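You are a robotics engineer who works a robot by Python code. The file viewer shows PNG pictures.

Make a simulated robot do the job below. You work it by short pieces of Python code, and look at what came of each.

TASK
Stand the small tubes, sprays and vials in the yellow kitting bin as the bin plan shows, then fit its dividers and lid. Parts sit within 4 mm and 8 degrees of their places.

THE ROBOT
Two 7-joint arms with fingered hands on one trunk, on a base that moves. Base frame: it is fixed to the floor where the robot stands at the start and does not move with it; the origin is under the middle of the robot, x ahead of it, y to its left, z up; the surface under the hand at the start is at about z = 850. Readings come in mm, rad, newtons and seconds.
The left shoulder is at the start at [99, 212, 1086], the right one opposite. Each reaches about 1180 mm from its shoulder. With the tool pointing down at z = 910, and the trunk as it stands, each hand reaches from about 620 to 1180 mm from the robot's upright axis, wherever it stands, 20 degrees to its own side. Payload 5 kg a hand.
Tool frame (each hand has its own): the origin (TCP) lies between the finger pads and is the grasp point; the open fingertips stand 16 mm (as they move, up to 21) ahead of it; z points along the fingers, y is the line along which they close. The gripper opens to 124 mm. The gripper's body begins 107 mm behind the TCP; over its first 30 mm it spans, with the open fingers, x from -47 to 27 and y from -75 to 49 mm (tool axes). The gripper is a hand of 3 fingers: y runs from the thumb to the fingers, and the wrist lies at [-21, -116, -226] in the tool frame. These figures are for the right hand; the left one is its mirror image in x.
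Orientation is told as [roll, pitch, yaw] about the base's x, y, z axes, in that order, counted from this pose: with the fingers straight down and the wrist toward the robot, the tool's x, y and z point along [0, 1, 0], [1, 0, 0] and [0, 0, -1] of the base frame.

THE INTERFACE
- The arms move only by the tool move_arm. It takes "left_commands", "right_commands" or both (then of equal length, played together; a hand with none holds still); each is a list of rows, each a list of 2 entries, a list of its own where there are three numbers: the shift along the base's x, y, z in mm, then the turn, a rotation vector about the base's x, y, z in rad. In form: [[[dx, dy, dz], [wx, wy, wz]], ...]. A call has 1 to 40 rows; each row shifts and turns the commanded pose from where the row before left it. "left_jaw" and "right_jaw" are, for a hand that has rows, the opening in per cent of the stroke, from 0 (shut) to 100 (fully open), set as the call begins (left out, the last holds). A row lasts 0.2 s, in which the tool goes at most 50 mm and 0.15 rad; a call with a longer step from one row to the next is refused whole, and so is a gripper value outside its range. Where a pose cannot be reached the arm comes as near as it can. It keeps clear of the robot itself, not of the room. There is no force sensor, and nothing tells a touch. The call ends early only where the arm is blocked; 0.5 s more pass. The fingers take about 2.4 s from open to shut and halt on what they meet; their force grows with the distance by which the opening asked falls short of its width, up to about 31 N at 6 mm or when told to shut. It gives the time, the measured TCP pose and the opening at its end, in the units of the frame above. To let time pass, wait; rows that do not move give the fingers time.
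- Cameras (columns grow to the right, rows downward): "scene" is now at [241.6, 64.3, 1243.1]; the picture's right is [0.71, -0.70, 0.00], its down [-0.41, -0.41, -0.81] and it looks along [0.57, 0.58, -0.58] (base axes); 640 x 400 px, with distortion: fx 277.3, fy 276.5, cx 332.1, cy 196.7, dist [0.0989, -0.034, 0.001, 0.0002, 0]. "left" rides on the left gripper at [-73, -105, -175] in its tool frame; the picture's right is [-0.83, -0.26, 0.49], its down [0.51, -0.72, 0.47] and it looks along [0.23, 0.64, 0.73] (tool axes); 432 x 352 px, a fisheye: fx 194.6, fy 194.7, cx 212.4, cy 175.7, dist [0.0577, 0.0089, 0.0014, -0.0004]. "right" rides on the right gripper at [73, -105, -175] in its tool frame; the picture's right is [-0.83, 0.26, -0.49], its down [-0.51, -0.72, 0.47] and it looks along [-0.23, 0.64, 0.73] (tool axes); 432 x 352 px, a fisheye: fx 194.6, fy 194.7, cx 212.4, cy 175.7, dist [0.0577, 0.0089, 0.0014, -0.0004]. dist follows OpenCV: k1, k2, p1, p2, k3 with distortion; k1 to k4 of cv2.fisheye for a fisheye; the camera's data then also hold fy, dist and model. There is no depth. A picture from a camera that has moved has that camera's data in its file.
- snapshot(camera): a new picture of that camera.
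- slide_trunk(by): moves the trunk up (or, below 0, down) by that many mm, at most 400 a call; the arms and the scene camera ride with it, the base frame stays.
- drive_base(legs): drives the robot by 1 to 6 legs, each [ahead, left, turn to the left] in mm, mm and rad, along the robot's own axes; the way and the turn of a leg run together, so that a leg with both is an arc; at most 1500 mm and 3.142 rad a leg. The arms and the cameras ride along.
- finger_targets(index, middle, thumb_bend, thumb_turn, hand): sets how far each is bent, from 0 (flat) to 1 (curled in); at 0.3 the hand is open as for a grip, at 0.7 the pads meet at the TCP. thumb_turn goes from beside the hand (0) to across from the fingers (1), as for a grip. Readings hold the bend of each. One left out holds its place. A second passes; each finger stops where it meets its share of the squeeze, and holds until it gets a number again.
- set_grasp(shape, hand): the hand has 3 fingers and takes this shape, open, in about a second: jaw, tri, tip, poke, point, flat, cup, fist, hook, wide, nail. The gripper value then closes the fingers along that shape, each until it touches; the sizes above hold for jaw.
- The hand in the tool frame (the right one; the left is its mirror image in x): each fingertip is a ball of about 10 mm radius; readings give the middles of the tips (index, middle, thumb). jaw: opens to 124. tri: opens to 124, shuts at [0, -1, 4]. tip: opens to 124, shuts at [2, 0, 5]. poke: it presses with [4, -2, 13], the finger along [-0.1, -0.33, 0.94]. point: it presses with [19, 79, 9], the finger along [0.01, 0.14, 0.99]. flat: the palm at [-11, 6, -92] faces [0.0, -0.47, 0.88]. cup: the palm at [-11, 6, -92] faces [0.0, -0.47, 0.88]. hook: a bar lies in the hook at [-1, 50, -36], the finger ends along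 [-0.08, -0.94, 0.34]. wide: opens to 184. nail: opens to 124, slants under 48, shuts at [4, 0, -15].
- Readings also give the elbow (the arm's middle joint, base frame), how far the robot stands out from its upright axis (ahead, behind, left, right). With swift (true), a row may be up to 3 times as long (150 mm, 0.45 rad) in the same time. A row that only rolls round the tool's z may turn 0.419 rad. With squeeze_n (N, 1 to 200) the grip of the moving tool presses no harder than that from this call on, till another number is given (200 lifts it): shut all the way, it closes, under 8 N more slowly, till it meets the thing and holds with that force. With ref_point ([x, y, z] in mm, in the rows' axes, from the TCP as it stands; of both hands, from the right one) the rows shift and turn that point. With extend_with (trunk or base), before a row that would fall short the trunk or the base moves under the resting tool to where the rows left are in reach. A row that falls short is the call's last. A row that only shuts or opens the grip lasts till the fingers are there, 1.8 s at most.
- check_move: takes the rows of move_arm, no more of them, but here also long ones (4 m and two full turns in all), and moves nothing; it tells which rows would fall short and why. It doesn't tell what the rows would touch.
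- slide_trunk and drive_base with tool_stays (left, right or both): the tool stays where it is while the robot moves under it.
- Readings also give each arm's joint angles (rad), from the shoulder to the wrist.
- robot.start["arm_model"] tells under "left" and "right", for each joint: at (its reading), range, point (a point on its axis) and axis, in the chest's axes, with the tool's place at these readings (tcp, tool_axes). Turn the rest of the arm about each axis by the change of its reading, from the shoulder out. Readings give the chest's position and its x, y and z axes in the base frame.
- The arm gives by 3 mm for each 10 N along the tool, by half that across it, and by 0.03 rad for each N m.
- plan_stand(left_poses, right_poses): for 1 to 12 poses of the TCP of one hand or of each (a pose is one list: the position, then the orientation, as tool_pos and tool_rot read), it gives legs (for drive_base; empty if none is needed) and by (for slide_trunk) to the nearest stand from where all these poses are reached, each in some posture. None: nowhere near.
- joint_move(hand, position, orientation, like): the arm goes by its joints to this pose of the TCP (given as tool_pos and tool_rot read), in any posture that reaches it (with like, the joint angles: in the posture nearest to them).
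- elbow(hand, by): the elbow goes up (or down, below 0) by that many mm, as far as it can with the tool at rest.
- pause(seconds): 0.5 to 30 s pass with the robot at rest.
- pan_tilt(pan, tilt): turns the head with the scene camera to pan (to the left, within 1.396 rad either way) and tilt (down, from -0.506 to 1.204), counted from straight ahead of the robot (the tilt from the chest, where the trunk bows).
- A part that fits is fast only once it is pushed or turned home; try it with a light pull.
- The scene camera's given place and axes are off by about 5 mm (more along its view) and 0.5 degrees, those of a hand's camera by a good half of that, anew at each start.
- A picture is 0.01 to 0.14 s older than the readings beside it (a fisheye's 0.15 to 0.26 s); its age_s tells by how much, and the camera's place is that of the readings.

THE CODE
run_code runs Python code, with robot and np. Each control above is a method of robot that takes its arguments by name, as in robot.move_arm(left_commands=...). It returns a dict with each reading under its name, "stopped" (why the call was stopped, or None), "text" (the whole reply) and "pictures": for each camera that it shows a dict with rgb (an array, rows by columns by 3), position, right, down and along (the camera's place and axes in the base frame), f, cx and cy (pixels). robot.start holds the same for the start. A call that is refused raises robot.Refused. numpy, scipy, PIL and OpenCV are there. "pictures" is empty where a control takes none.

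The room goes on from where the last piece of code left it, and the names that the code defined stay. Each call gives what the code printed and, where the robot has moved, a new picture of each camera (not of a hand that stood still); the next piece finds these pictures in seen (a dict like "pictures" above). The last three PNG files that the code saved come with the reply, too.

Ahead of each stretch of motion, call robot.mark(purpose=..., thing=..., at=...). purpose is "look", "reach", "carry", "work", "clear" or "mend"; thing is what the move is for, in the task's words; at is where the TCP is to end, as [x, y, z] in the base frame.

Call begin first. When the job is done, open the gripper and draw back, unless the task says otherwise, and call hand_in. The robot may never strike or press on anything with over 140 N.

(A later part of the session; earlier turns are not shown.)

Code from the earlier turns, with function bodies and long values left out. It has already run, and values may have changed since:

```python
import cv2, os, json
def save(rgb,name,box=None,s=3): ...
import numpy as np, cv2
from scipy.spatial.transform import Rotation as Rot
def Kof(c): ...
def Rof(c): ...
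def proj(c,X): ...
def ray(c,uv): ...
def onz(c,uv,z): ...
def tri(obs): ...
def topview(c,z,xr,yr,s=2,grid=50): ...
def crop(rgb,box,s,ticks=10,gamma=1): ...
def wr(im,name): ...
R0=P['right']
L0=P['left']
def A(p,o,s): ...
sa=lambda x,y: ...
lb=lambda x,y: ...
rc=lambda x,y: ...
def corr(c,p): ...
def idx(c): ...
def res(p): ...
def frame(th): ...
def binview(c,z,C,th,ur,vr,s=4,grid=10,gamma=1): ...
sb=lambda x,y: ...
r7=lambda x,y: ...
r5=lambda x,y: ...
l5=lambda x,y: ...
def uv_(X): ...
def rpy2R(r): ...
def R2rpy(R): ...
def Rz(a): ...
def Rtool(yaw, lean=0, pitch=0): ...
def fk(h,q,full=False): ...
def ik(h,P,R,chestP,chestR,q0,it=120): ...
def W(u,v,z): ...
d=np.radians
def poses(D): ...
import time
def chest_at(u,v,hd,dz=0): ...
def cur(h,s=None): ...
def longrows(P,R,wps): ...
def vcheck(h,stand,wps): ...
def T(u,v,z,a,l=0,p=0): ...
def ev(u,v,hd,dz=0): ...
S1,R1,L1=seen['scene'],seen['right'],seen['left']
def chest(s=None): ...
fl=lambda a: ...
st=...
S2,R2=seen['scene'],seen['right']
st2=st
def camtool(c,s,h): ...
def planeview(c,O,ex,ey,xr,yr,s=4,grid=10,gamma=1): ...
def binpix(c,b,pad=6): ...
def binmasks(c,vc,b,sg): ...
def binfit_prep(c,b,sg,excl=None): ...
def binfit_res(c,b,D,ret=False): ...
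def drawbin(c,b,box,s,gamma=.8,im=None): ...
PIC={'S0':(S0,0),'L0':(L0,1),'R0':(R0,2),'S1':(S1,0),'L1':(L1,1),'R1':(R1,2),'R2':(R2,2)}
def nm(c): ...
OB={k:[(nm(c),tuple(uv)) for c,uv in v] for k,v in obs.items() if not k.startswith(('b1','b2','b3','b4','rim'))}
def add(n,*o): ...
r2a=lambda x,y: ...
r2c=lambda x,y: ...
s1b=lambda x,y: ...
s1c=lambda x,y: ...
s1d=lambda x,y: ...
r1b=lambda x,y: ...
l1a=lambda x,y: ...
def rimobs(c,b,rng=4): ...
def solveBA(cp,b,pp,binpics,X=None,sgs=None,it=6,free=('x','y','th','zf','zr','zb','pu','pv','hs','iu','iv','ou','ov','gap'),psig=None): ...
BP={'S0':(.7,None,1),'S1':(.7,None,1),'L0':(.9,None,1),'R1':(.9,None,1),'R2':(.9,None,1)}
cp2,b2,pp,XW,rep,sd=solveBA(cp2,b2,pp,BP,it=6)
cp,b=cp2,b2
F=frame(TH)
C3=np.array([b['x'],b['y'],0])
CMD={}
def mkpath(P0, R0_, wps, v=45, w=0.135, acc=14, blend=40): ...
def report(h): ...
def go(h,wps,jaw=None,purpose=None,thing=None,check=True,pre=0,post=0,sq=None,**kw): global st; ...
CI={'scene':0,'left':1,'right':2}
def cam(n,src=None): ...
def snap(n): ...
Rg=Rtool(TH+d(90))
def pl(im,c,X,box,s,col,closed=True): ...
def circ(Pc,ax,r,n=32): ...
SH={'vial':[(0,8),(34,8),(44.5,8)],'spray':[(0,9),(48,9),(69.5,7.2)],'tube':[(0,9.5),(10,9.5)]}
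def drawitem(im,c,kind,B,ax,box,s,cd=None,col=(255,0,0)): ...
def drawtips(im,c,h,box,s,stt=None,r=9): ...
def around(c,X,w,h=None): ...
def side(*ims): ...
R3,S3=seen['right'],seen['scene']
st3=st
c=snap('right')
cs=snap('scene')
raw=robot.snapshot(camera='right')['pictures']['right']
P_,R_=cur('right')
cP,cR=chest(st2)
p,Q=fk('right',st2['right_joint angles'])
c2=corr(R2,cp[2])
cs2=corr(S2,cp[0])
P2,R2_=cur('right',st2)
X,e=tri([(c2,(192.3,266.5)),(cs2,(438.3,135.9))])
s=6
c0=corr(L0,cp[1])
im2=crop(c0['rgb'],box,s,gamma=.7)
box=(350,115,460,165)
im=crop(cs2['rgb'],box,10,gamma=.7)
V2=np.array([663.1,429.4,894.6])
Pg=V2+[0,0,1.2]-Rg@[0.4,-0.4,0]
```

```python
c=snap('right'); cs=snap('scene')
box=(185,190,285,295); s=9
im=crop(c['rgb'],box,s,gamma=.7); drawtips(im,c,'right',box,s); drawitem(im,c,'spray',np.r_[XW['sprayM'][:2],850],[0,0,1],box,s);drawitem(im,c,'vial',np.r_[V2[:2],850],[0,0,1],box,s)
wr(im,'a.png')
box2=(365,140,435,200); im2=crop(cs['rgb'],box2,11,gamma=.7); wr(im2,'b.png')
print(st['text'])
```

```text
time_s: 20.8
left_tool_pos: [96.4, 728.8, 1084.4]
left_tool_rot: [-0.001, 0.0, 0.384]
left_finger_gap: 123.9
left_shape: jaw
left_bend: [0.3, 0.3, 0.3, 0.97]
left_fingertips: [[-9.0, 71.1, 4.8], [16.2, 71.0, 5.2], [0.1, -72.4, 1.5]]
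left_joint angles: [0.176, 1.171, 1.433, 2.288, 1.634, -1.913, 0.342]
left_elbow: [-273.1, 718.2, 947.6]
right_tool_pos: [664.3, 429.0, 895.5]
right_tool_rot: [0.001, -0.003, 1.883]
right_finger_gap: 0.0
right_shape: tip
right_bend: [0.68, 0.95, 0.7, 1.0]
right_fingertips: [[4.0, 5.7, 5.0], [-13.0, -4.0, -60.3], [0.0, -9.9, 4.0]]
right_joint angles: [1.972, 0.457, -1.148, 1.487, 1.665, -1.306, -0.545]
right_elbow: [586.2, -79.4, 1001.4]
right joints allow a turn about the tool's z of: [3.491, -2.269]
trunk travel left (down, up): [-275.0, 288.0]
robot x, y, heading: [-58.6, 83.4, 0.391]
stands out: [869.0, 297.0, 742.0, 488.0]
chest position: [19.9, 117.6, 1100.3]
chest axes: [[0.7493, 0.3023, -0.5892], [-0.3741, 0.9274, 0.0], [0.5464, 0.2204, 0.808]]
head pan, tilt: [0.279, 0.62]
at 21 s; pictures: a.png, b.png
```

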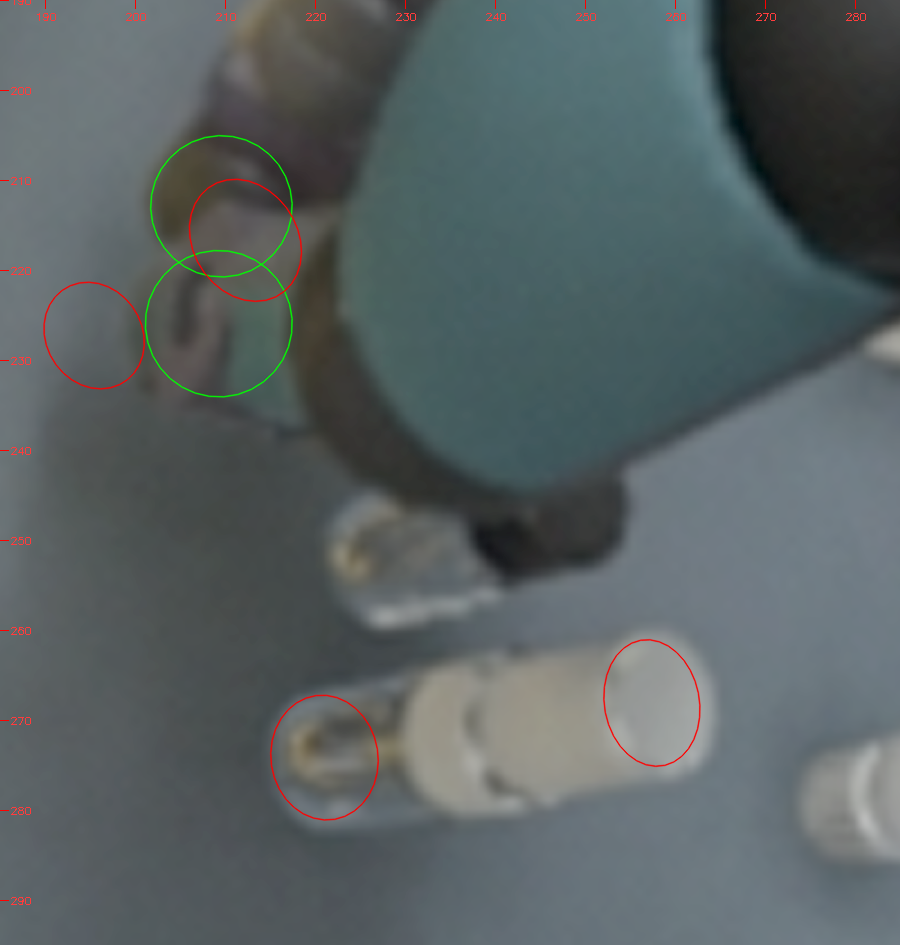

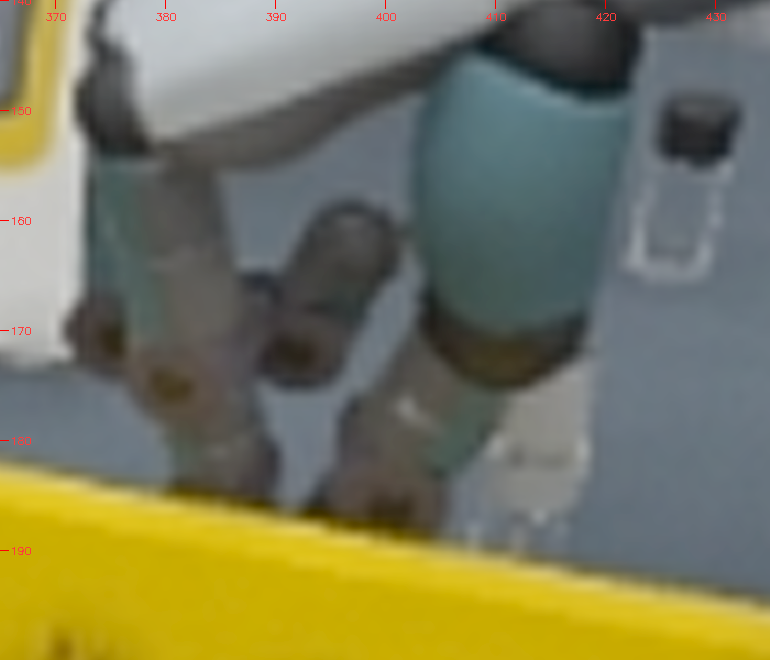

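```python
B=onz(c,(228.3,252.2),851); Tp=onz(c,(249,245.5),894.6); print(uv_(B),uv_(Tp),uv_(XW['sprayM']))
box=(205,225,275,290); s=13
im=crop(c['rgb'],box,s,gamma=.7)
SH['vial']=[(0,9.3),(34,9.3),(44.5,8.5)]; SH['spray']=[(0,10),(48,10),(69.5,8.3)]
drawitem(im,c,'vial',np.r_[B[:2],850],[0,0,1],box,s); drawitem(im,c,'spray',np.r_[XW['sprayM'][:2],850],[0,0,1],box,s)
wr(im,'a.png')
```

```text
[188.91 -16.39 851.  ] [189.26 -16.05 894.6 ] [186.7  -48.21 920.38]
at 21 s; pictures: a.png
```

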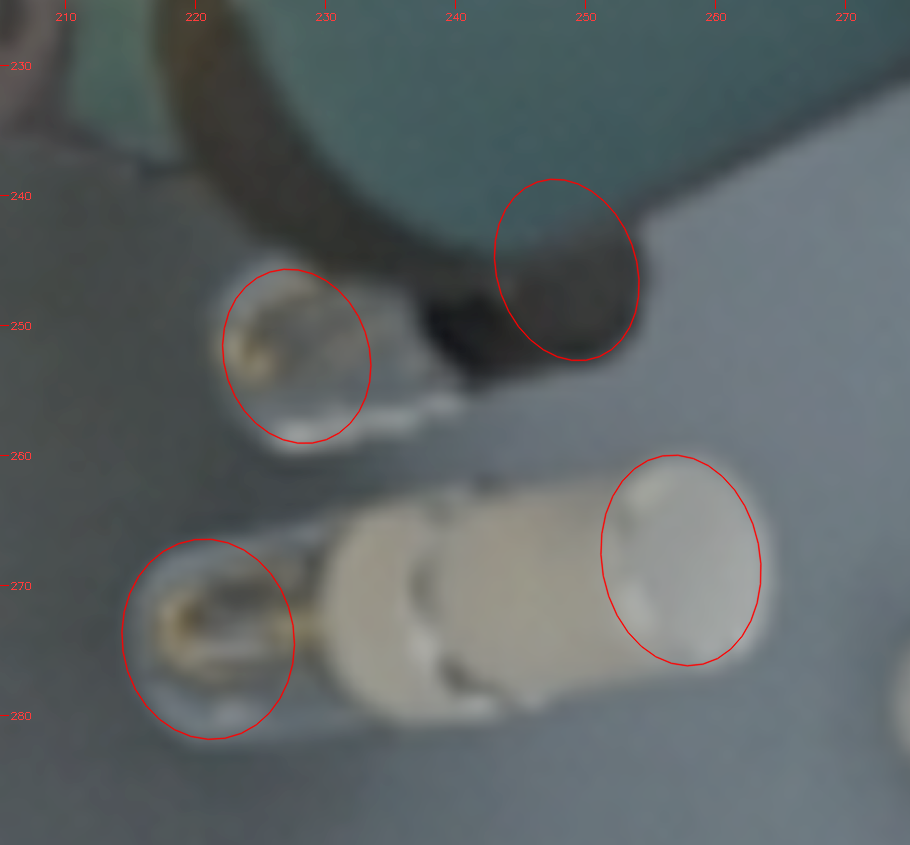

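```python
V2=np.r_[(B[:2]+Tp[:2])/2,894.6]
SM=np.r_[XW['sprayM'][:2]+F[0,:2]*.4,920]
R4=seen['right']; st4=st
go('right',[(CMD['right'][0]+[0,0,45],Rg),(SM+[0,0,42],Rg)],jaw=40,purpose='mend',thing='spray',v=30)
st=robot.set_grasp(shape='tri',hand='right'); print(st['right_fingertips'],st['right_bend'],st['right_finger_gap'])
```

```text
right t 22.6 stop None uvz [186.8 -47.7 962.6] err [-0.3  0.5  0.6] [ 3.  3. -3.] gap 49.1 tips [0.3, 33.8, 5.1] [-0.1, -36.3, 2.9] q [2.073, 0.449, -1.119, 1.307, 1.756, -1.41, -0.667]
[[10.6, 70.1, 3.9], [-13.0, 65.3, 5.1], [0.2, -72.7, 2.0]] [0.31, 0.33, 0.33, 0.97] 116.8
at 24 s; pictures: scene, right
```

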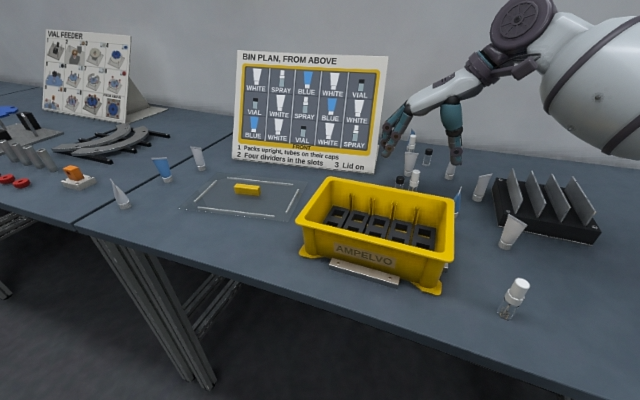

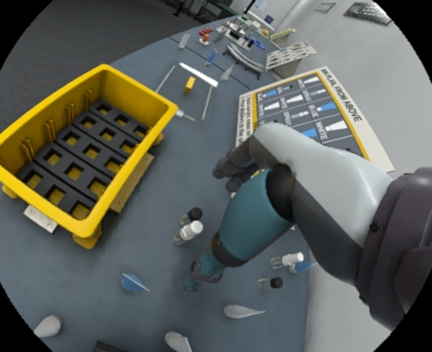

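```python
R5=robot.snapshot(camera='right')['pictures']['right']; c=corr(R5,cp[2])
box=(160,195,220,255); s=10
im=crop(c['rgb'],box,s,gamma=.8); drawitem(im,c,'vial',np.r_[V2[:2],850],[0,0,1],box,s); drawitem(im,c,'spray',np.r_[SM[:2],850],[0,0,1],box,s)
go('right',[(SM+[0,0,20]-Rg@[-1,0,0],Rg)],jaw=26,purpose='reach',thing='spray',v=6,post=4)
print(st['right_fingertips'])
c=snap('right'); box=(180,185,240,255)
im2=crop(c['rgb'],box,s,gamma=.8); drawitem(im2,c,'spray',np.r_[SM[:2],850],[0,0,1],box,s); drawtips(im2,c,'right',box,s)
wr(side(im,im2),'a.png')
```

```text
right t 28.2 stop None uvz [185.  -48.3 940.7] err [-1.1 -0.1  0.7] [ 3.  1. -5.] gap 34.6 tips [12.1, 26.8, 4.4] [0.6, -27.8, 2.8] q [2.042, 0.454, -1.121, 1.323, 1.738, -1.391, -0.674]
[[12.1, 26.8, 4.4], [-11.5, 26.5, 4.9], [0.6, -27.8, 2.8]]
at 28 s; pictures: scene, right, a.png
```

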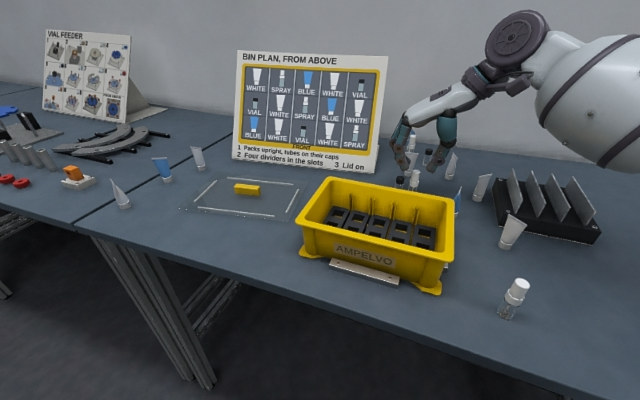

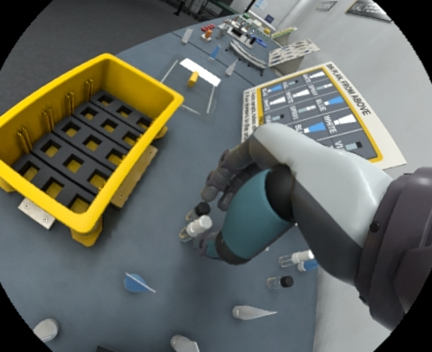

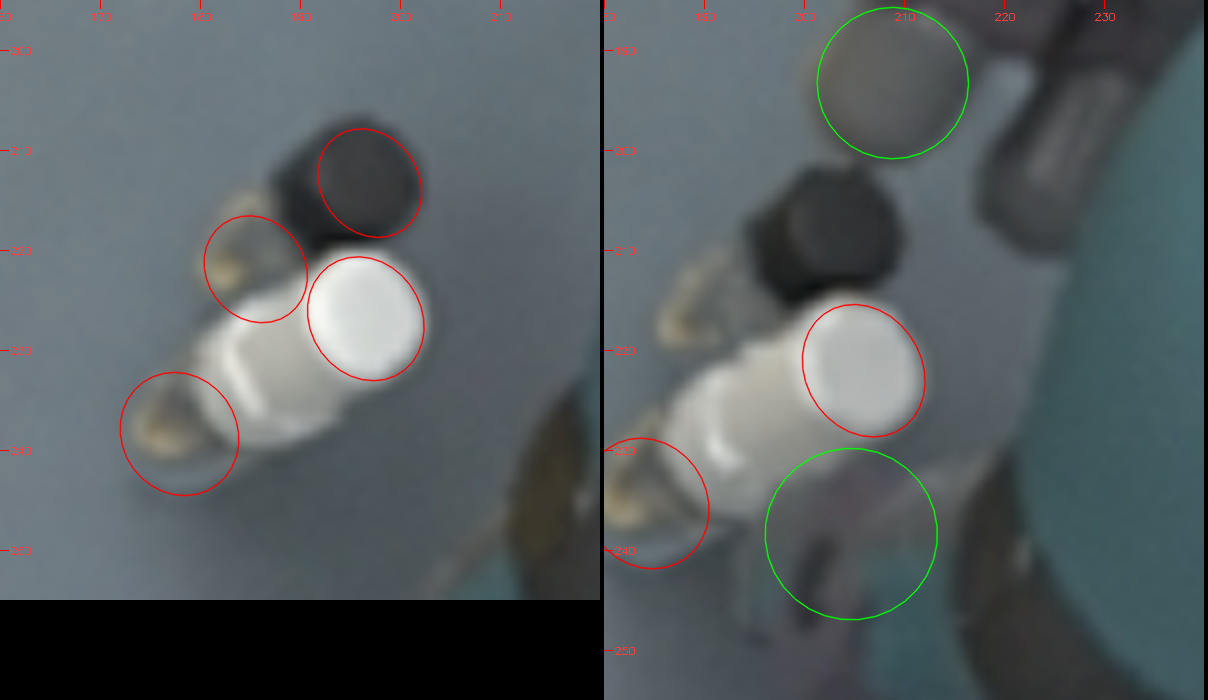

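```python
R6=seen['right']
Pg=SM+[0,0,-3]-Rg@[0.3,1.5,0]
go('right',[(Pg,Rg)],purpose='reach',thing='spray',v=12)
go('right',[],jaw=0,sq=4,post=1); print(st['right_fingertips'],st['right_bend'])
```

```text
right t 29.2 stop None uvz [186.3 -49.9 917.9] err [-1.1 -0.2  0.9] [ 3.  1. -5.] gap 33.2 tips [12.1, 26.8, 4.4] [0.1, -26.8, 3.1] q [2.012, 0.459, -1.122, 1.328, 1.723, -1.372, -0.686]
right t 31.0 stop None uvz [186.4 -50.1 917.7] err [-1.  -0.4  0.7] [ 3.  1. -5.] gap 7.4 tips [11.9, 11.7, 4.6] [0.0, -16.8, 4.9] q [2.012, 0.459, -1.122, 1.328, 1.723, -1.374, -0.686]
[[11.9, 11.7, 4.6], [-11.9, 11.3, 5.5], [0.0, -16.8, 4.9]] [0.68, 0.69, 0.67, 1.0]
at 31 s; pictures: scene, right
```

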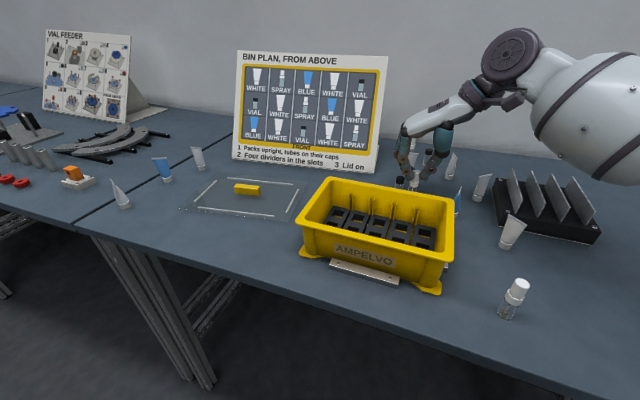

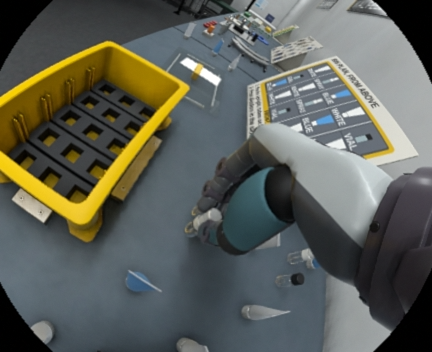

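```python
lib6=r'''
def cell(row,col,z=0): return W({'b':1,'m':0,'f':-1}[row]*b['pu'],(3-col)*b['pv'],z)
PROF={'spray':[(0,10.2),(36,10.2),(48,10.2),(48.1,8.4),(69.5,8.4)],'vial':[(0,9.8),(30,9.8),(33,8.8),(44.5,8.8)],'tube':[(0,9.8),(10,9.8)]}
def axview(c,kind,B,ax,cd=None,s=7,hr=(-22,82),w=26,gamma=.7,sock=None):
    ax=ax/np.linalg.norm(ax); vd=B+ax*25-c['position']; ex=np.cross(vd,ax); ex/=np.linalg.norm(ex)
    im=planeview(c,B,ex,-ax,(-w,w),(-hr[1],-hr[0]),s,grid=0,gamma=gamma)
    n=np.cross(ex,ax)
    def topl(X):
        X=np.atleast_2d(X); dv=X-c['position']; t=((B-c['position'])@n)/(dv@n); Y=c['position']+dv*t[:,None]-B
        return np.stack([(Y@ex+w)*s,(hr[1]-Y@ax)*s],-1)
    def dr(X,col,closed=True,dots=False):
        q=topl(X)
        if dots:
            for p in q: cv2.circle(im,tuple((p*16).astype(int)),16,col,-1,cv2.LINE_AA,4)
        else: cv2.polylines(im,[(q*16).astype(np.int32)],closed,col,1,cv2.LINE_AA,4)
    pr=np.array(PROF[kind]); hs=np.arange(0,pr[-1,0]+.1,4.); rs=np.interp(hs,pr[:,0],pr[:,1])
    for sg in(-1,1): dr(B+hs[:,None]*ax+sg*rs[:,None]*ex,(255,0,0),dots=True)
    dr(circ(B,ax,pr[0,1],20),(255,0,0),dots=True)
    if kind!='tube': dr(circ(B+ax*pr[-1,0],ax,pr[-1,1],16),(255,0,0),dots=True)
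    elif cd is not None: dr(B+ax*66+np.linspace(-16.7,16.7,7)[:,None]*cd,(255,0,0),dots=True)
    if sock is not None: dr(np.r_[sock[:2],b['zf']]+b['hs']*np.array([F[0]+F[1],F[0]-F[1],-F[0]-F[1],-F[0]+F[1]]),(0,255,255))
    for x in range(-20,21,5):
        q=int((x+w)*s); cv2.line(im,(q,0),(q,6),(0,255,0),1); cv2.putText(im,str(x),(q-8,17),0,0.33,(0,255,0),1)
    return im,ex
HOLD={}
def held(h,pose=None):
    P_,R_=pose or cur(h); H=HOLD[h]
    return P_+R_@H['B'],R_@H['ax'],(R_@H['cd'] if H.get('cd') is not None else None)
MT={}
def toolfromcam(h,raw):
    t,M=MT[h]; R_=Rof(raw).T@M; return raw['position']-R_@t,R_
LAST={}
def look(h,sock=None,name='a.png',fresh=True,**kw):
    if fresh:
        LAST['raw']=robot.snapshot(camera=h)['pictures'][h]; LAST['sc']=snap('scene')
    raw=LAST['raw']; c=corr(raw,cp[CI[h]]); cs=LAST['sc']; LAST['c']=c
    LAST['pose']=toolfromcam(h,raw); B,ax,cd=held(h,LAST['pose'])
    i1,e1=axview(c,HOLD[h]['kind'],B,ax,cd,sock=sock,**kw); i2,e2=axview(cs,HOLD[h]['kind'],B,ax,cd,sock=sock,**kw)
    LAST['ex']=(e1,e2); wr(side(i1,i2),name)
    print('bottom',uv_(B),'axis',np.degrees(F@ax)[:2].round(1),'ex',F@e1,F@e2,'pose-cmd',F@(LAST['pose'][0]-CMD[h][0]),(F@Rot.from_matrix(LAST['pose'][1]@CMD[h][1].T).as_rotvec()*1000).round(0))
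    if sock is not None: print('off socket',(F@(B-sock))[:2])
'''
open('lib6.py','w').write(lib6); exec(lib6)
def orth(M):
    u,s,vt=np.linalg.svd(M); return u@vt
raw=robot.snapshot(camera='right')['pictures']['right']
ms=[camtool(R0,robot.start,'right'),camtool(R2,st2,'right'),camtool(R3,st3,'right'),camtool(R4,st4,'right'),camtool(raw,st,'right')]
for m in ms: print(m[0])
MT['right']=(np.mean([m[0] for m in ms],0),orth(np.mean([m[1] for m in ms],0)))
ms=[camtool(L0,robot.start,'left'),camtool(L1,st2,'left')]
MT['left']=(np.mean([m[0] for m in ms],0),orth(np.mean([m[1] for m in ms],0)))
P_,R_=toolfromcam('right',raw)
HOLD['right']=dict(kind='spray',B=np.array([0,0,P_[2]-850.5]),ax=np.array([0,0,-1.]))
sock=cell('b',2); hb=HOLD['right']['B'][2]
go('right',[(np.r_[Pg[:2],1018],Rg,30),(sock+[0,0,1018],Rg),(sock+[0,0,882+hb],Rg,25)],purpose='carry',thing='spray',blend=25)
look('right',sock)
```

```text
[  72.83 -104.68 -173.18]
[  72.08 -106.36 -173.85]
[  72.52 -106.11 -174.45]
[  73.87 -104.73 -175.74]
[  72.51 -104.11 -176.04]
right t 33.8 stop None uvz [ 41.6  44.  951.5] err [-0.5  0.1  1. ] [ 3.  1. -5.] gap 7.3 tips [12.9, 12.6, 5.5] [0.0, -16.8, 4.9] q [2.033, 0.45, -1.161, 1.707, 1.644, -1.3, -0.284]
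bottom [ 41.09  46.04 881.9 ] axis [ 0.1 -0.2] ex [ 0.82 -0.58 -0.  ] [ 0.23 -0.97 -0.  ] pose-cmd [-0.83  1.91 -0.1 ] [ 4.  2. -5.]
off socket [-0.94  2.16]
at 34 s; pictures: scene, right, a.png
```

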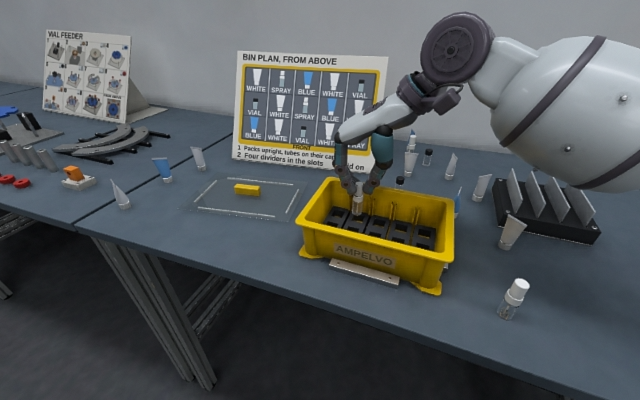

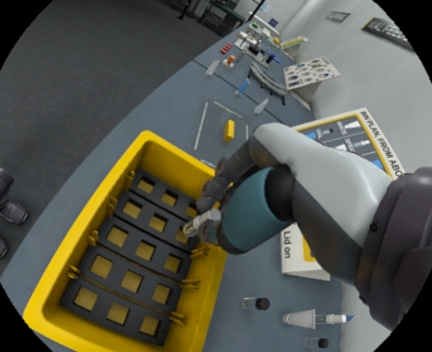

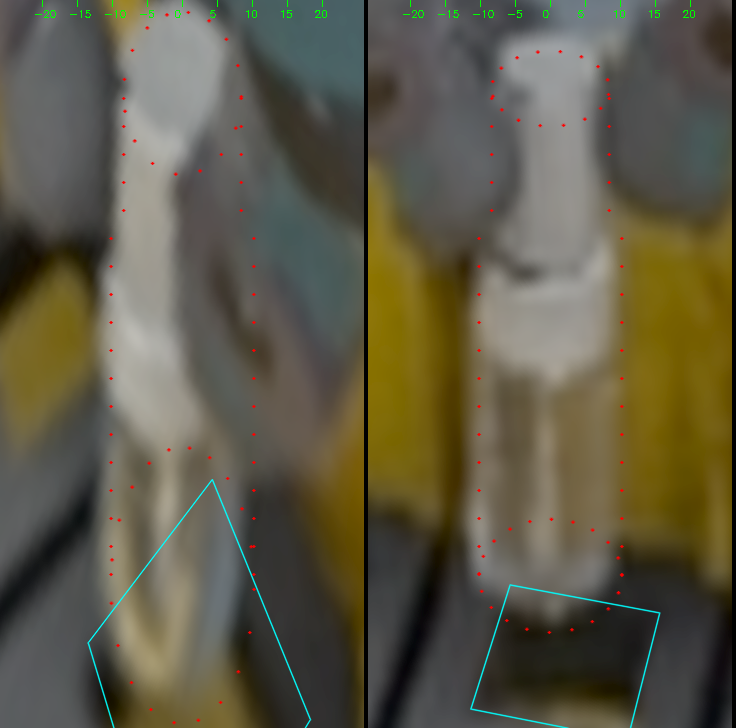

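```python
lib7=r'''
PLACED={}
def handcaps(h,pose=None,tips=None):
    P_,R_=pose or cur(h); tips=np.array(tips if tips is not None else st[h+'_fingertips'],float); sx=1 if h=='right' else -1; o=[]
    for i,xb in((0,12*sx),(1,-14*sx)):
        t=tips[i]; y=t[1]
        if t[2]<-20: pts=[[xb,37,-93],[xb,39,-39],[xb,3,-40],t]
        else:
            dip=[t[0],np.interp(y,[8,27,70],[23,38.5,69]),np.interp(y,[8,27,70],[-2,-6,-11])]
            pip=[t[0],np.interp(y,[8,27,70],[39,47,61]),np.interp(y,[8,27,70],[-30,-34,-40])]
            pts=[[xb,37,-93],pip,dip,t]
        o+=[(pts[0],pts[1],11),(pts[1],pts[2],9.5),(pts[2],pts[3],9.3)]
    t=tips[2]; y=-t[1]
    ip=[0,-np.interp(y,[10,29,72],[27,42,67]),np.interp(y,[10,29,72],[-16,-19,-21])]; mc=[0,-np.interp(y,[10,29,72],[42,48,53]),-58]
    o+=[(t,(np.array(t)+ip)/2,9.8),((np.array(t)+ip)/2,ip,11),(ip,mc,12),(mc,[0,-33,-112],17),([0,35,-97],[0,-60,-150],28)]
    return [(P_+R_@np.array(a,float),P_+R_@np.array(e,float),r) for a,e,r in o]
def itemcaps(kind,B,ax=(0,0,1),cd=None):
    ax=np.array(ax,float)
    if kind=='vial': return [(B+ax*3,B+ax*38,10)]
    if kind=='spray': return [(B+ax*3,B+ax*45,10.3),(B+ax*45,B+ax*63,8.6)]
    if kind=='div': return [(B+ax*z-cd*64,B+ax*z+cd*64,3) for z in range(10,66,6)]
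    return [(B+ax*3,B+ax*30,10)]+[(B+ax*30+cd*k*3.5,B+ax*62+cd*k*14,5) for k in(-1,-.35,.35,1)]+[(B+ax*64-cd*15,B+ax*64+cd*15,2)]
def maskcaps(c,V,caps,pad=3):
    m=np.zeros(V.shape[:2],bool); o=c['position']
    for a,e,r in caps:
        n=max(2,int(np.linalg.norm(e-a)/(r*.8))+1)
        for t in np.linspace(0,1,n):
            x=a+(e-a)*t-o; pr=V@x; m|=(x@x-pr*pr<(r+pad)**2)&(pr>0)
    return m
def allcaps():
    o=[]
    for h in('left','right'):
        o+=handcaps(h)
        if HOLD.get(h): o+=itemcaps(HOLD[h]['kind'],*held(h))
    for k,v in PLACED.items(): o+=itemcaps(*v)
    return o
def register(c,sg=.9,ps=np.array([1.2,1.2,1.2,.002,.002,.002]),verbose=True,rim=True):
    p=np.zeros(6); st6=np.array([.05,.05,.05,1e-4,1e-4,1e-4]); caps=allcaps()
    box,vc=binpix(c,b); ex=maskcaps(c,vc@Rof(c),caps)
    for it,s_ in enumerate((1.4,sg,sg,sg)):
        cc_=corr(c,p)
        if it<2:
            D=binfit_prep(c,b,s_); D['m1']&=~ex
            ro=[o for o in rimobs(cc_,b) if not (box[0]<=o[4][0]<box[2]-1 and box[1]<=o[4][1]<box[3]-1 and ex[int(o[4][1])-box[1],int(o[4][0])-box[0]])] if rim else []
            Q=np.zeros((len(ro),3))
            for i,(ax,s,kind,t,_,_) in enumerate(ro): Q[i,ax]=s*b[kind]; Q[i,1-ax]=t; Q[i,2]=b['zr']
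            Q=Q@F+C3; Pp=np.array([o[4] for o in ro]).reshape(-1,2); Nn=np.array([o[5] for o in ro]).reshape(-1,2)
        H=np.diag(1/ps**2); g=p/ps**2; rep=[]
        for f,sc in((lambda c:binfit_res(c,b,D)/40,.5),(lambda c:((proj(c,Q)-Pp)*Nn).sum(1)/.7,1.5)):
            r=f(cc_); rep.append((len(r),round(float(np.sqrt((r**2).mean())),2) if len(r) else 0))
            if len(r)==0: continue
            J=np.array([(f(corr(c,p+np.eye(6)[i]*st6[i]))-r)/st6[i] for i in range(6)]).T; w=1/(1+(r/sc)**2)
            H+=(J.T*w)@J; g+=(J.T*w)@r
        p=p-np.linalg.solve(H,g)
    c2=corr(c,p)
    if verbose: print('  reg',p[:3],(p[3:]*1000).round(1),rep)
    return c2
def look(h,sock=None,name='a.png',fresh=True,reg=True,**kw):
    if fresh:
        raw=LAST['raw']=robot.snapshot(camera=h)['pictures'][h]; cs=snap('scene'); c=corr(raw,cp[CI[h]])
        P_,R_=toolfromcam(h,raw)
        if reg:
            c2=register(c); cs=register(cs,.7); dR=Rof(c2).T@Rof(c); P_=c2['position']+dR@(P_-c['position']); R_=dR@R_; c=c2
        LAST.update(c=c,sc=cs,pose=(P_,R_))
    c,cs=LAST['c'],LAST['sc']; B,ax,cd=held(h,LAST['pose'])
    i1,e1=axview(c,HOLD[h]['kind'],B,ax,cd,sock=sock,**kw); i2,e2=axview(cs,HOLD[h]['kind'],B,ax,cd,sock=sock,**kw)
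    LAST['ex']=(e1,e2); wr(side(i1,i2),name)
    print('bottom',uv_(B),'axis',np.degrees(F@ax)[:2].round(1),'ex',(F@e1)[:2],(F@e2)[:2],'pose-cmd',F@(LAST['pose'][0]-CMD[h][0]),(F@Rot.from_matrix(LAST['pose'][1]@CMD[h][1].T).as_rotvec()*1000).round(0),'read-cmd',F@(cur(h)[0]-CMD[h][0]))
    if sock is not None: print('off socket',(F@(B-sock))[:2])
def adj(h,bot,top=None,dz=0):
    # lateral offsets seen in (hand view, scene view) at the bottom and at the top
    e1,e2=LAST['ex']; P_,R_=LAST['pose']; B,ax,cd=held(h,LAST['pose']); Hh={'vial':44.5,'spray':69.5,'tube':66}[HOLD[h]['kind']]
    M=np.array([e1,e2,ax]); db=np.linalg.solve(M,[bot[0],bot[1],dz]); top=bot if top is None else top; dt=np.linalg.solve(M,[top[0],top[1],dz])
    a2=ax*Hh+dt-db; HOLD[h]['B']=R_.T@(B+db-P_); HOLD[h]['ax']=R_.T@a2/np.linalg.norm(a2)
    print('in hand',HOLD[h]['B'],np.degrees(HOLD[h]['ax'][:2]))
'''
open('lib7.py','w').write(lib7); exec(lib7)
t=time.time(); look('right',sock,hr=(-40,82)); print(time.time()-t)
wr(drawbin(LAST['c'],b,(20,130,240,352),4.5),'b.png')
```

```text
reg [ 1.74 -0.41 -2.58] [ 1.9  1.8 -0.6] [(25824, 0.17), (18, 0.51)]
  reg [-0.01  0.07  0.16] [0.3 0.3 0.6] [(3610, 0.15), (27, 0.19)]
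bottom [ 41.99  45.74 885.17] axis [ 0.  -0.3] ex [ 0.82 -0.58] [ 0.23 -0.97] pose-cmd [-0.02  1.45  3.17] [ 6.  0. -4.] read-cmd [-0.48  0.14  0.98]
off socket [-0.04  1.86]
2.6737492084503174
at 34 s; pictures: a.png, b.png
```

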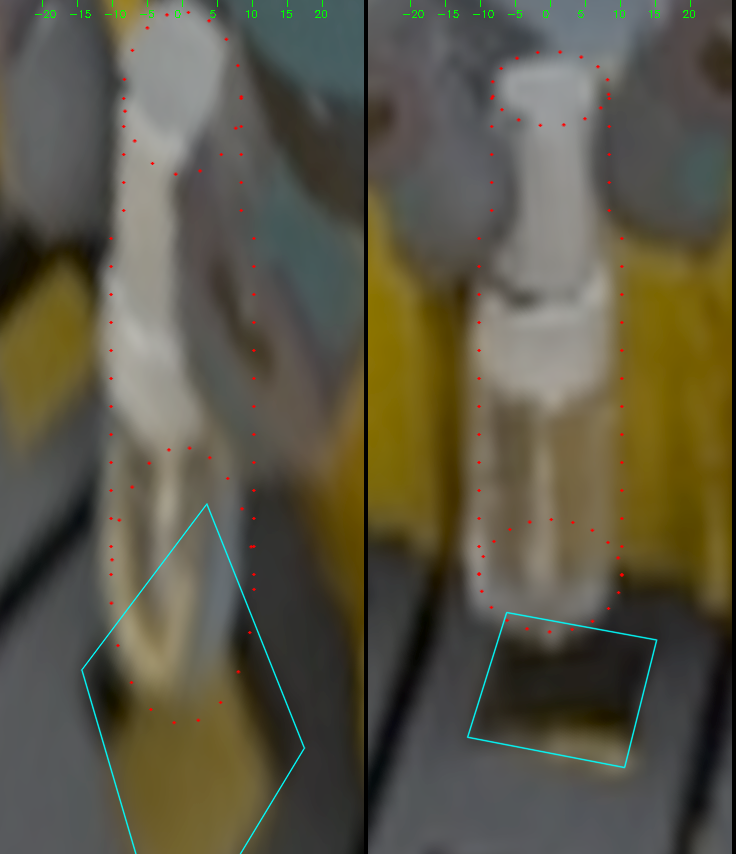

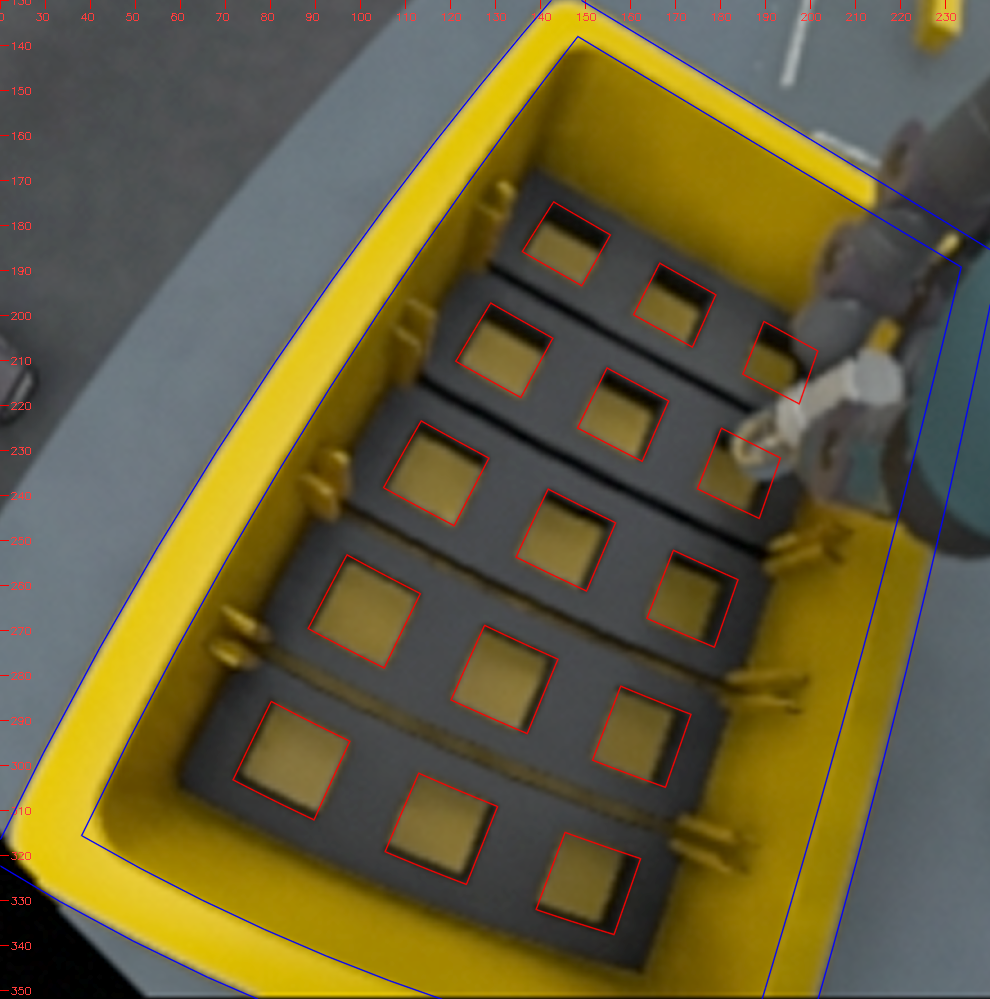

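```python
R7=LAST['raw']; S7=robot.snapshot(camera='scene')['pictures']['scene']
PIC.update({'R3':(R3,2),'R4':(R4,2),'R5':(R5,2),'R7':(R7,2)})
caps=allcaps(); c7=corr(R7,cp[2])
def ex7(box):
    xs,ys=np.meshgrid(np.arange(box[0],box[2]),np.arange(box[1],box[3])); V=ray(c7,np.stack([xs,ys],-1).reshape(-1,2)).reshape(xs.shape+(3,))
    return maskcaps(c7,V,caps)
BP.update({'R3':(.9,None,1),'R4':(.9,None,1),'R5':(.9,None,1),'R7':(.9,ex7,1)})
add('sprayM',('R3',(236.3,271.0)),('R5',(196.3,226.5)),('R4',(257.6,268.2)))
OB['vial2']=[o for o in OB['vial2'] if o[0]!='L0']; add('vial2',('R3',(198.0,224.3)))
t=time.time()
cp2,b2,pp,XW,rep,sd=solveBA(cp,b,pp,BP,it=5,psig=np.array([.7,.7,.7,.001,.001,.001]))
print(time.time()-t)
print(cp2[:,:3],np.degrees(cp2[:,3:])); print({k:round(float(v),2) for k,v in b2.items()},np.degrees(b2['th'])); print(sd[:18].reshape(3,6)[:,:3],sd[18:32])
for k in pp: print(k,pp[k][:3],pp[k][3:]*1000,np.array(rep[k]))
for n in ('sprayF','sprayM','sprayB','vialB','vial2','w1a','w4a','b3a','d1b','d1f','signFL','signBR','lipFL'): print(n,XW[n].round(1))
```

```text
30.489176273345947
[[-2.87  6.08  4.56]
 [ 1.6  -1.49  1.05]
 [ 0.03 -1.26 -0.73]] [[ 0.33 -0.27 -0.17]
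 [ 0.13  0.18  0.06]
 [-0.02  0.07  0.05]]
{'x': 534.75, 'y': 390.71, 'th': 0.32, 'zf': 867.7, 'zr': 931.06, 'zb': 851.51, 'pu': 42.01, 'pv': 43.98, 'hs': 11.28, 'iu': 69.01, 'iv': 113.21, 'ou': 82.17, 'ov': 126.35, 'fu': 64.0, 'fv': 107.0, 'gap': 1.63} 18.180592299150888
[[1.05 1.35 1.22]
 [1.2  1.1  1.33]
 [0.81 0.78 1.06]] [0.42 0.45 0.   1.4  1.38 1.41 0.08 0.08 0.03 0.29 0.34 0.18 0.24 0.05]
S0 [-0.09  0.29 -0.04] [ 0.42 -0.   -0.15] [0.22 0.12 0.52]
L0 [0.15 0.24 0.06] [-0.38  0.18  0.24] [0.29 0.13 0.45]
R0 [ 0.86 -0.41  0.46] [0.74 0.83 0.05] [0.19]
S1 [-0.07  0.04  0.13] [-0.19 -0.19  0.03] [0.18 0.14 1.16]
L1 [ 0.04 -0.43 -0.  ] [ 0.51  0.02 -0.17] [0.29]
R1 [-0.91  0.55 -0.13] [-0.52 -0.48 -0.33] [0.25 0.15 0.34]
R2 [-0.36 -0.06  0.14] [ 0.1 -0.3  0.9] [0.21 0.15 1.26]
R3 [-0.05 -0.15  0.81] [-0.45  0.39  0.47] [0.31 0.15 0.18]
R4 [-0.44  0.4   0.41] [-0.07 -0.72 -0.42] [0.37 0.15 0.26]
R5 [-0.45  0.1   0.38] [-0.38 -0.28 -0.73] [0.12 0.12 1.09]
R7 [ 1.34 -0.59 -2.11] [0.56 0.64 0.1 ] [0.   0.17 0.61]
sprayF [531.1 165.9 918.6]
sprayM [727.2 403.2 918.5]
sprayB [910.7 496.9 917.7]
vialB [903.4 441.8 892.8]
vial2 [662.2 428.7 894.9]
w1a [689.6 211.6 915.9]
w4a [811.9 471.9 914.3]
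b3a [978.8 533.2 910.9]
d1b [871.6 242.4 916.9]
d1f [748.8 202.1 918.9]
signFL [576.9 903.5 851.1]
signBR [935.4 613.4 850.5]
lipFL [386.5 759.5 851.9]
at 34 s; pictures: none, as the robot has not moved
```

```python
cp,b=cp2,b2; TH=b['th']; F=frame(TH); C3=np.array([b['x'],b['y'],0])
PROF={'spray':[(0,10.2),(35,10.2),(47,10.2),(47.1,8.2),(68.5,8.2)],'vial':[(0,9.8),(29,9.8),(32,8.8),(43.5,8.8)],'tube':[(0,9.8),(10,9.8)]}
sock=cell('b',2)
look('right',sock); adj('right',(-1.8,-1.1),(-1.6,-0.5),dz=-1); look('right',sock,fresh=False,hr=(-40,82))
```

```text
reg [ 1.19 -0.24 -2.28] [1.8 1.4 0.4] [(25780, 0.19), (19, 0.45)]
  reg [-0.05  0.18  0.15] [0.4 0.2 0.7] [(3624, 0.15), (27, 0.2)]
bottom [ 42.14  45.92 884.53] axis [ 0.1 -0.3] ex [ 0.82 -0.58] [ 0.23 -0.97] pose-cmd [-0.44  1.31  2.53] [ 6.  1. -5.] read-cmd [-0.48  0.14  0.98]
off socket [0.13 1.93]
in hand [ 1.69  0.72 69.52] [ 0.19 -0.55]
bottom [ 40.45  46.65 883.53] axis [-0.1 -0.9] ex [ 0.82 -0.57] [ 0.23 -0.97] pose-cmd [-0.44  1.31  2.53] [ 6.  1. -5.] read-cmd [-0.48  0.14  0.98]
off socket [-1.56  2.67]
at 34 s; pictures: a.png
```

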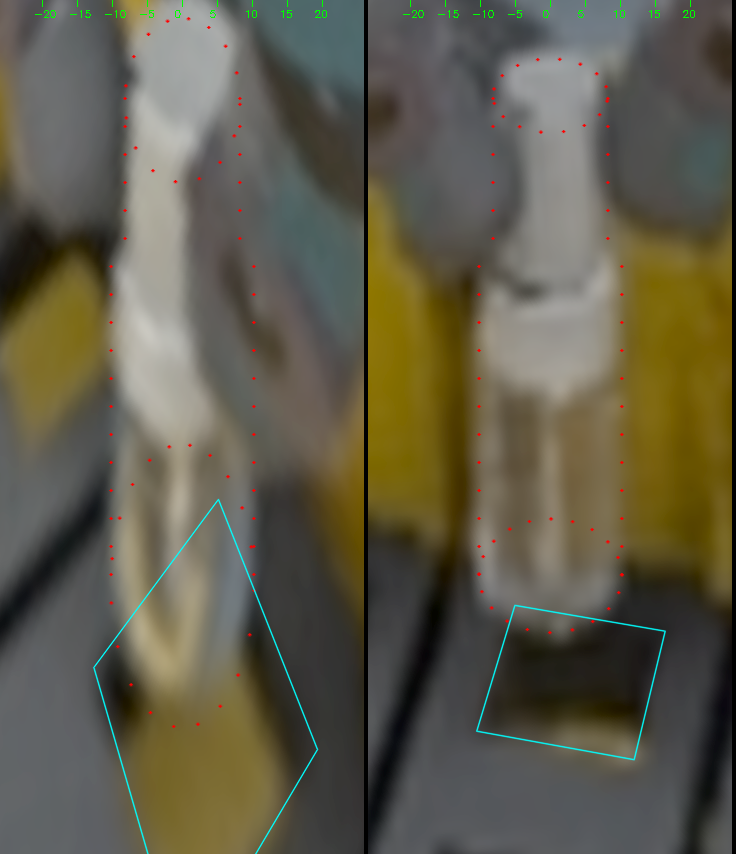

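```python
def place(h,sock,zb=854.,bias=(0,0),v=8,thing=None,level=True):
    B,ax,cd=held(h,LAST['pose']); P0,R0_=CMD[h]
    dR=np.eye(3)
    if level:
        rv=np.cross(ax,[0,0,1.]); dR=Rot.from_rotvec(rv).as_matrix() if np.linalg.norm(rv)>.02 else dR
    off=dR@(LAST['pose'][0]-B); err=P0-LAST['pose'][0]
    tg=lambda z:np.r_[sock[:2],z]+F[0]*bias[0]+F[1]*bias[1]+off+err
    z1=max(min(B[2]-3,b['zf']+7),b['zf']+4)
    go(h,[(tg(z1),dR@R0_,6),(tg(zb),dR@R0_,v)],purpose='carry',thing=thing or HOLD[h]['kind'],blend=2,acc=5)
place('right',sock,bias=(-.3,-.4))
look('right',sock,hr=(-20,82))
```

```text
right t 35.4 stop None uvz [ 43.5  40.3 920.7] err [-0.4 -0.8 -0.3] [ 3.  1. -5.] gap 7.3 tips [12.9, 12.6, 5.5] [0.0, -16.8, 4.9] q [2.007, 0.468, -1.185, 1.719, 1.628, -1.267, -0.302]
  reg [ 0.24  0.27 -0.65] [1.6 2.3 0.4] [(30174, 0.2), (19, 0.44)]
  reg [0.01 0.09 0.27] [0.2 0.2 0.6] [(3310, 0.16), (27, 0.91)]
bottom [ 41.94  42.32 852.47] axis [-0.1 -0.9] ex [ 0.82 -0.57] [ 0.22 -0.98] pose-cmd [-0.17  0.06  0.99] [ 6.  2. -6.] read-cmd [-0.43 -0.8  -0.29]
off socket [-0.07 -1.67]
at 35 s; pictures: scene, right, a.png
```

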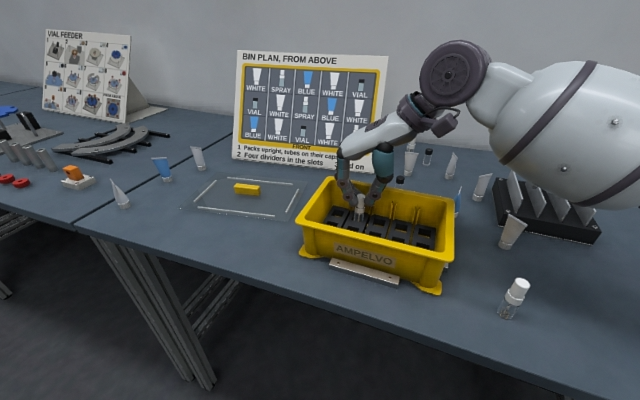

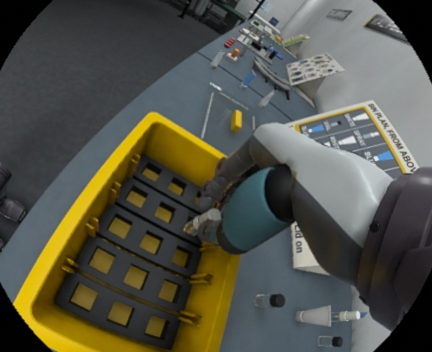

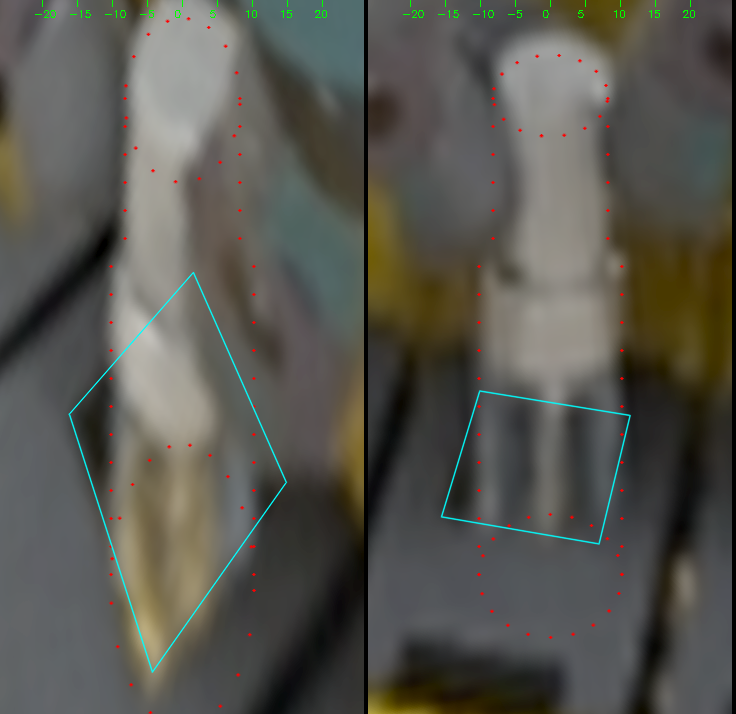

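```python
c=LAST['c']; V2n=onz(corr(R5,cp[2]),(196.8,212.6),893.2); print(uv_(V2n),uv_(V2))
def release(h,jaw,key,sock,cd=None,rows=2):
    k=HOLD[h]['kind']; go(h,[],jaw=jaw,purpose='clear',thing=k,post=rows)
    PLACED[key]=(k,np.r_[sock[:2],853.],(0,0,1),cd); HOLD[h]=None
release('right',13,'b2',sock,rows=1)
Rg=Rtool(TH+d(90)); V2=np.r_[V2n[:2],893.3]
P0=CMD['right'][0]
go('right',[(np.r_[P0[:2],945],Rg,16)],purpose='clear',thing='spray',acc=10)
go('right',[(np.r_[P0[:2],975],Rg),(np.r_[V2[:2],975],Rg),(V2+[0,0,24]-Rg@[.3,1,0],Rg,22)],jaw=25,purpose='reach',thing='vial',blend=25)
def lookat(h,kind,B,cd=None,name='a.png',**kw):
    raw=LAST['raw']=robot.snapshot(camera=h)['pictures'][h]; c=corr(raw,cp[CI[h]]); cs=snap('scene'); P_,R_=toolfromcam(h,raw)
    LAST.update(c=c,sc=cs,pose=(P_,R_)); ax=np.array([0,0,1.])
    i1,e1=axview(c,kind,B,ax,cd,**kw); i2,e2=axview(cs,kind,B,ax,cd,**kw); LAST['ex']=(e1,e2); wr(side(i1,i2),name)
    print('ex',(F@e1)[:2],(F@e2)[:2],'item in tool',R_.T@(B-P_),'pose-cmd',F@(P_-CMD[h][0]))
lookat('right','vial',np.r_[V2[:2],849.5],hr=(-25,70))
```

```text
[189.   -15.21 893.2 ] [189.69 -15.99 894.6 ]
right t 36.5 stop None uvz [ 43.5  40.3 920.4] err [-0.4 -0.8 -0.6] [ 3.  1. -5.] gap 15.2 tips [12.5, 16.9, 5.0] [-0.5, -19.9, 3.2] q [2.007, 0.468, -1.185, 1.719, 1.627, -1.265, -0.302]
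right t 37.7 stop None uvz [ 42.2  41.6 946. ] err [-1.7  0.5  1. ] [ 3.  1. -5.] gap 15.1 tips [12.5, 16.9, 5.0] [0.1, -18.7, 4.3] q [2.032, 0.459, -1.166, 1.71, 1.646, -1.293, -0.291]
right t 40.1 stop None uvz [190.4 -16.2 918.3] err [ 1.1 -0.   1. ] [ 2. -1. -4.] gap 29.5 tips [12.0, 25.3, 4.7] [-0.1, -25.8, 4.2] q [2.03, 0.405, -1.148, 1.293, 1.714, -1.351, -0.672]
ex [ 0.82 -0.57] [ 0.08 -1.  ] item in tool [ 0.77  0.96 68.54] pose-cmd [ 0.29 -0.03  0.74]
at 40 s; pictures: scene, right, a.png
```

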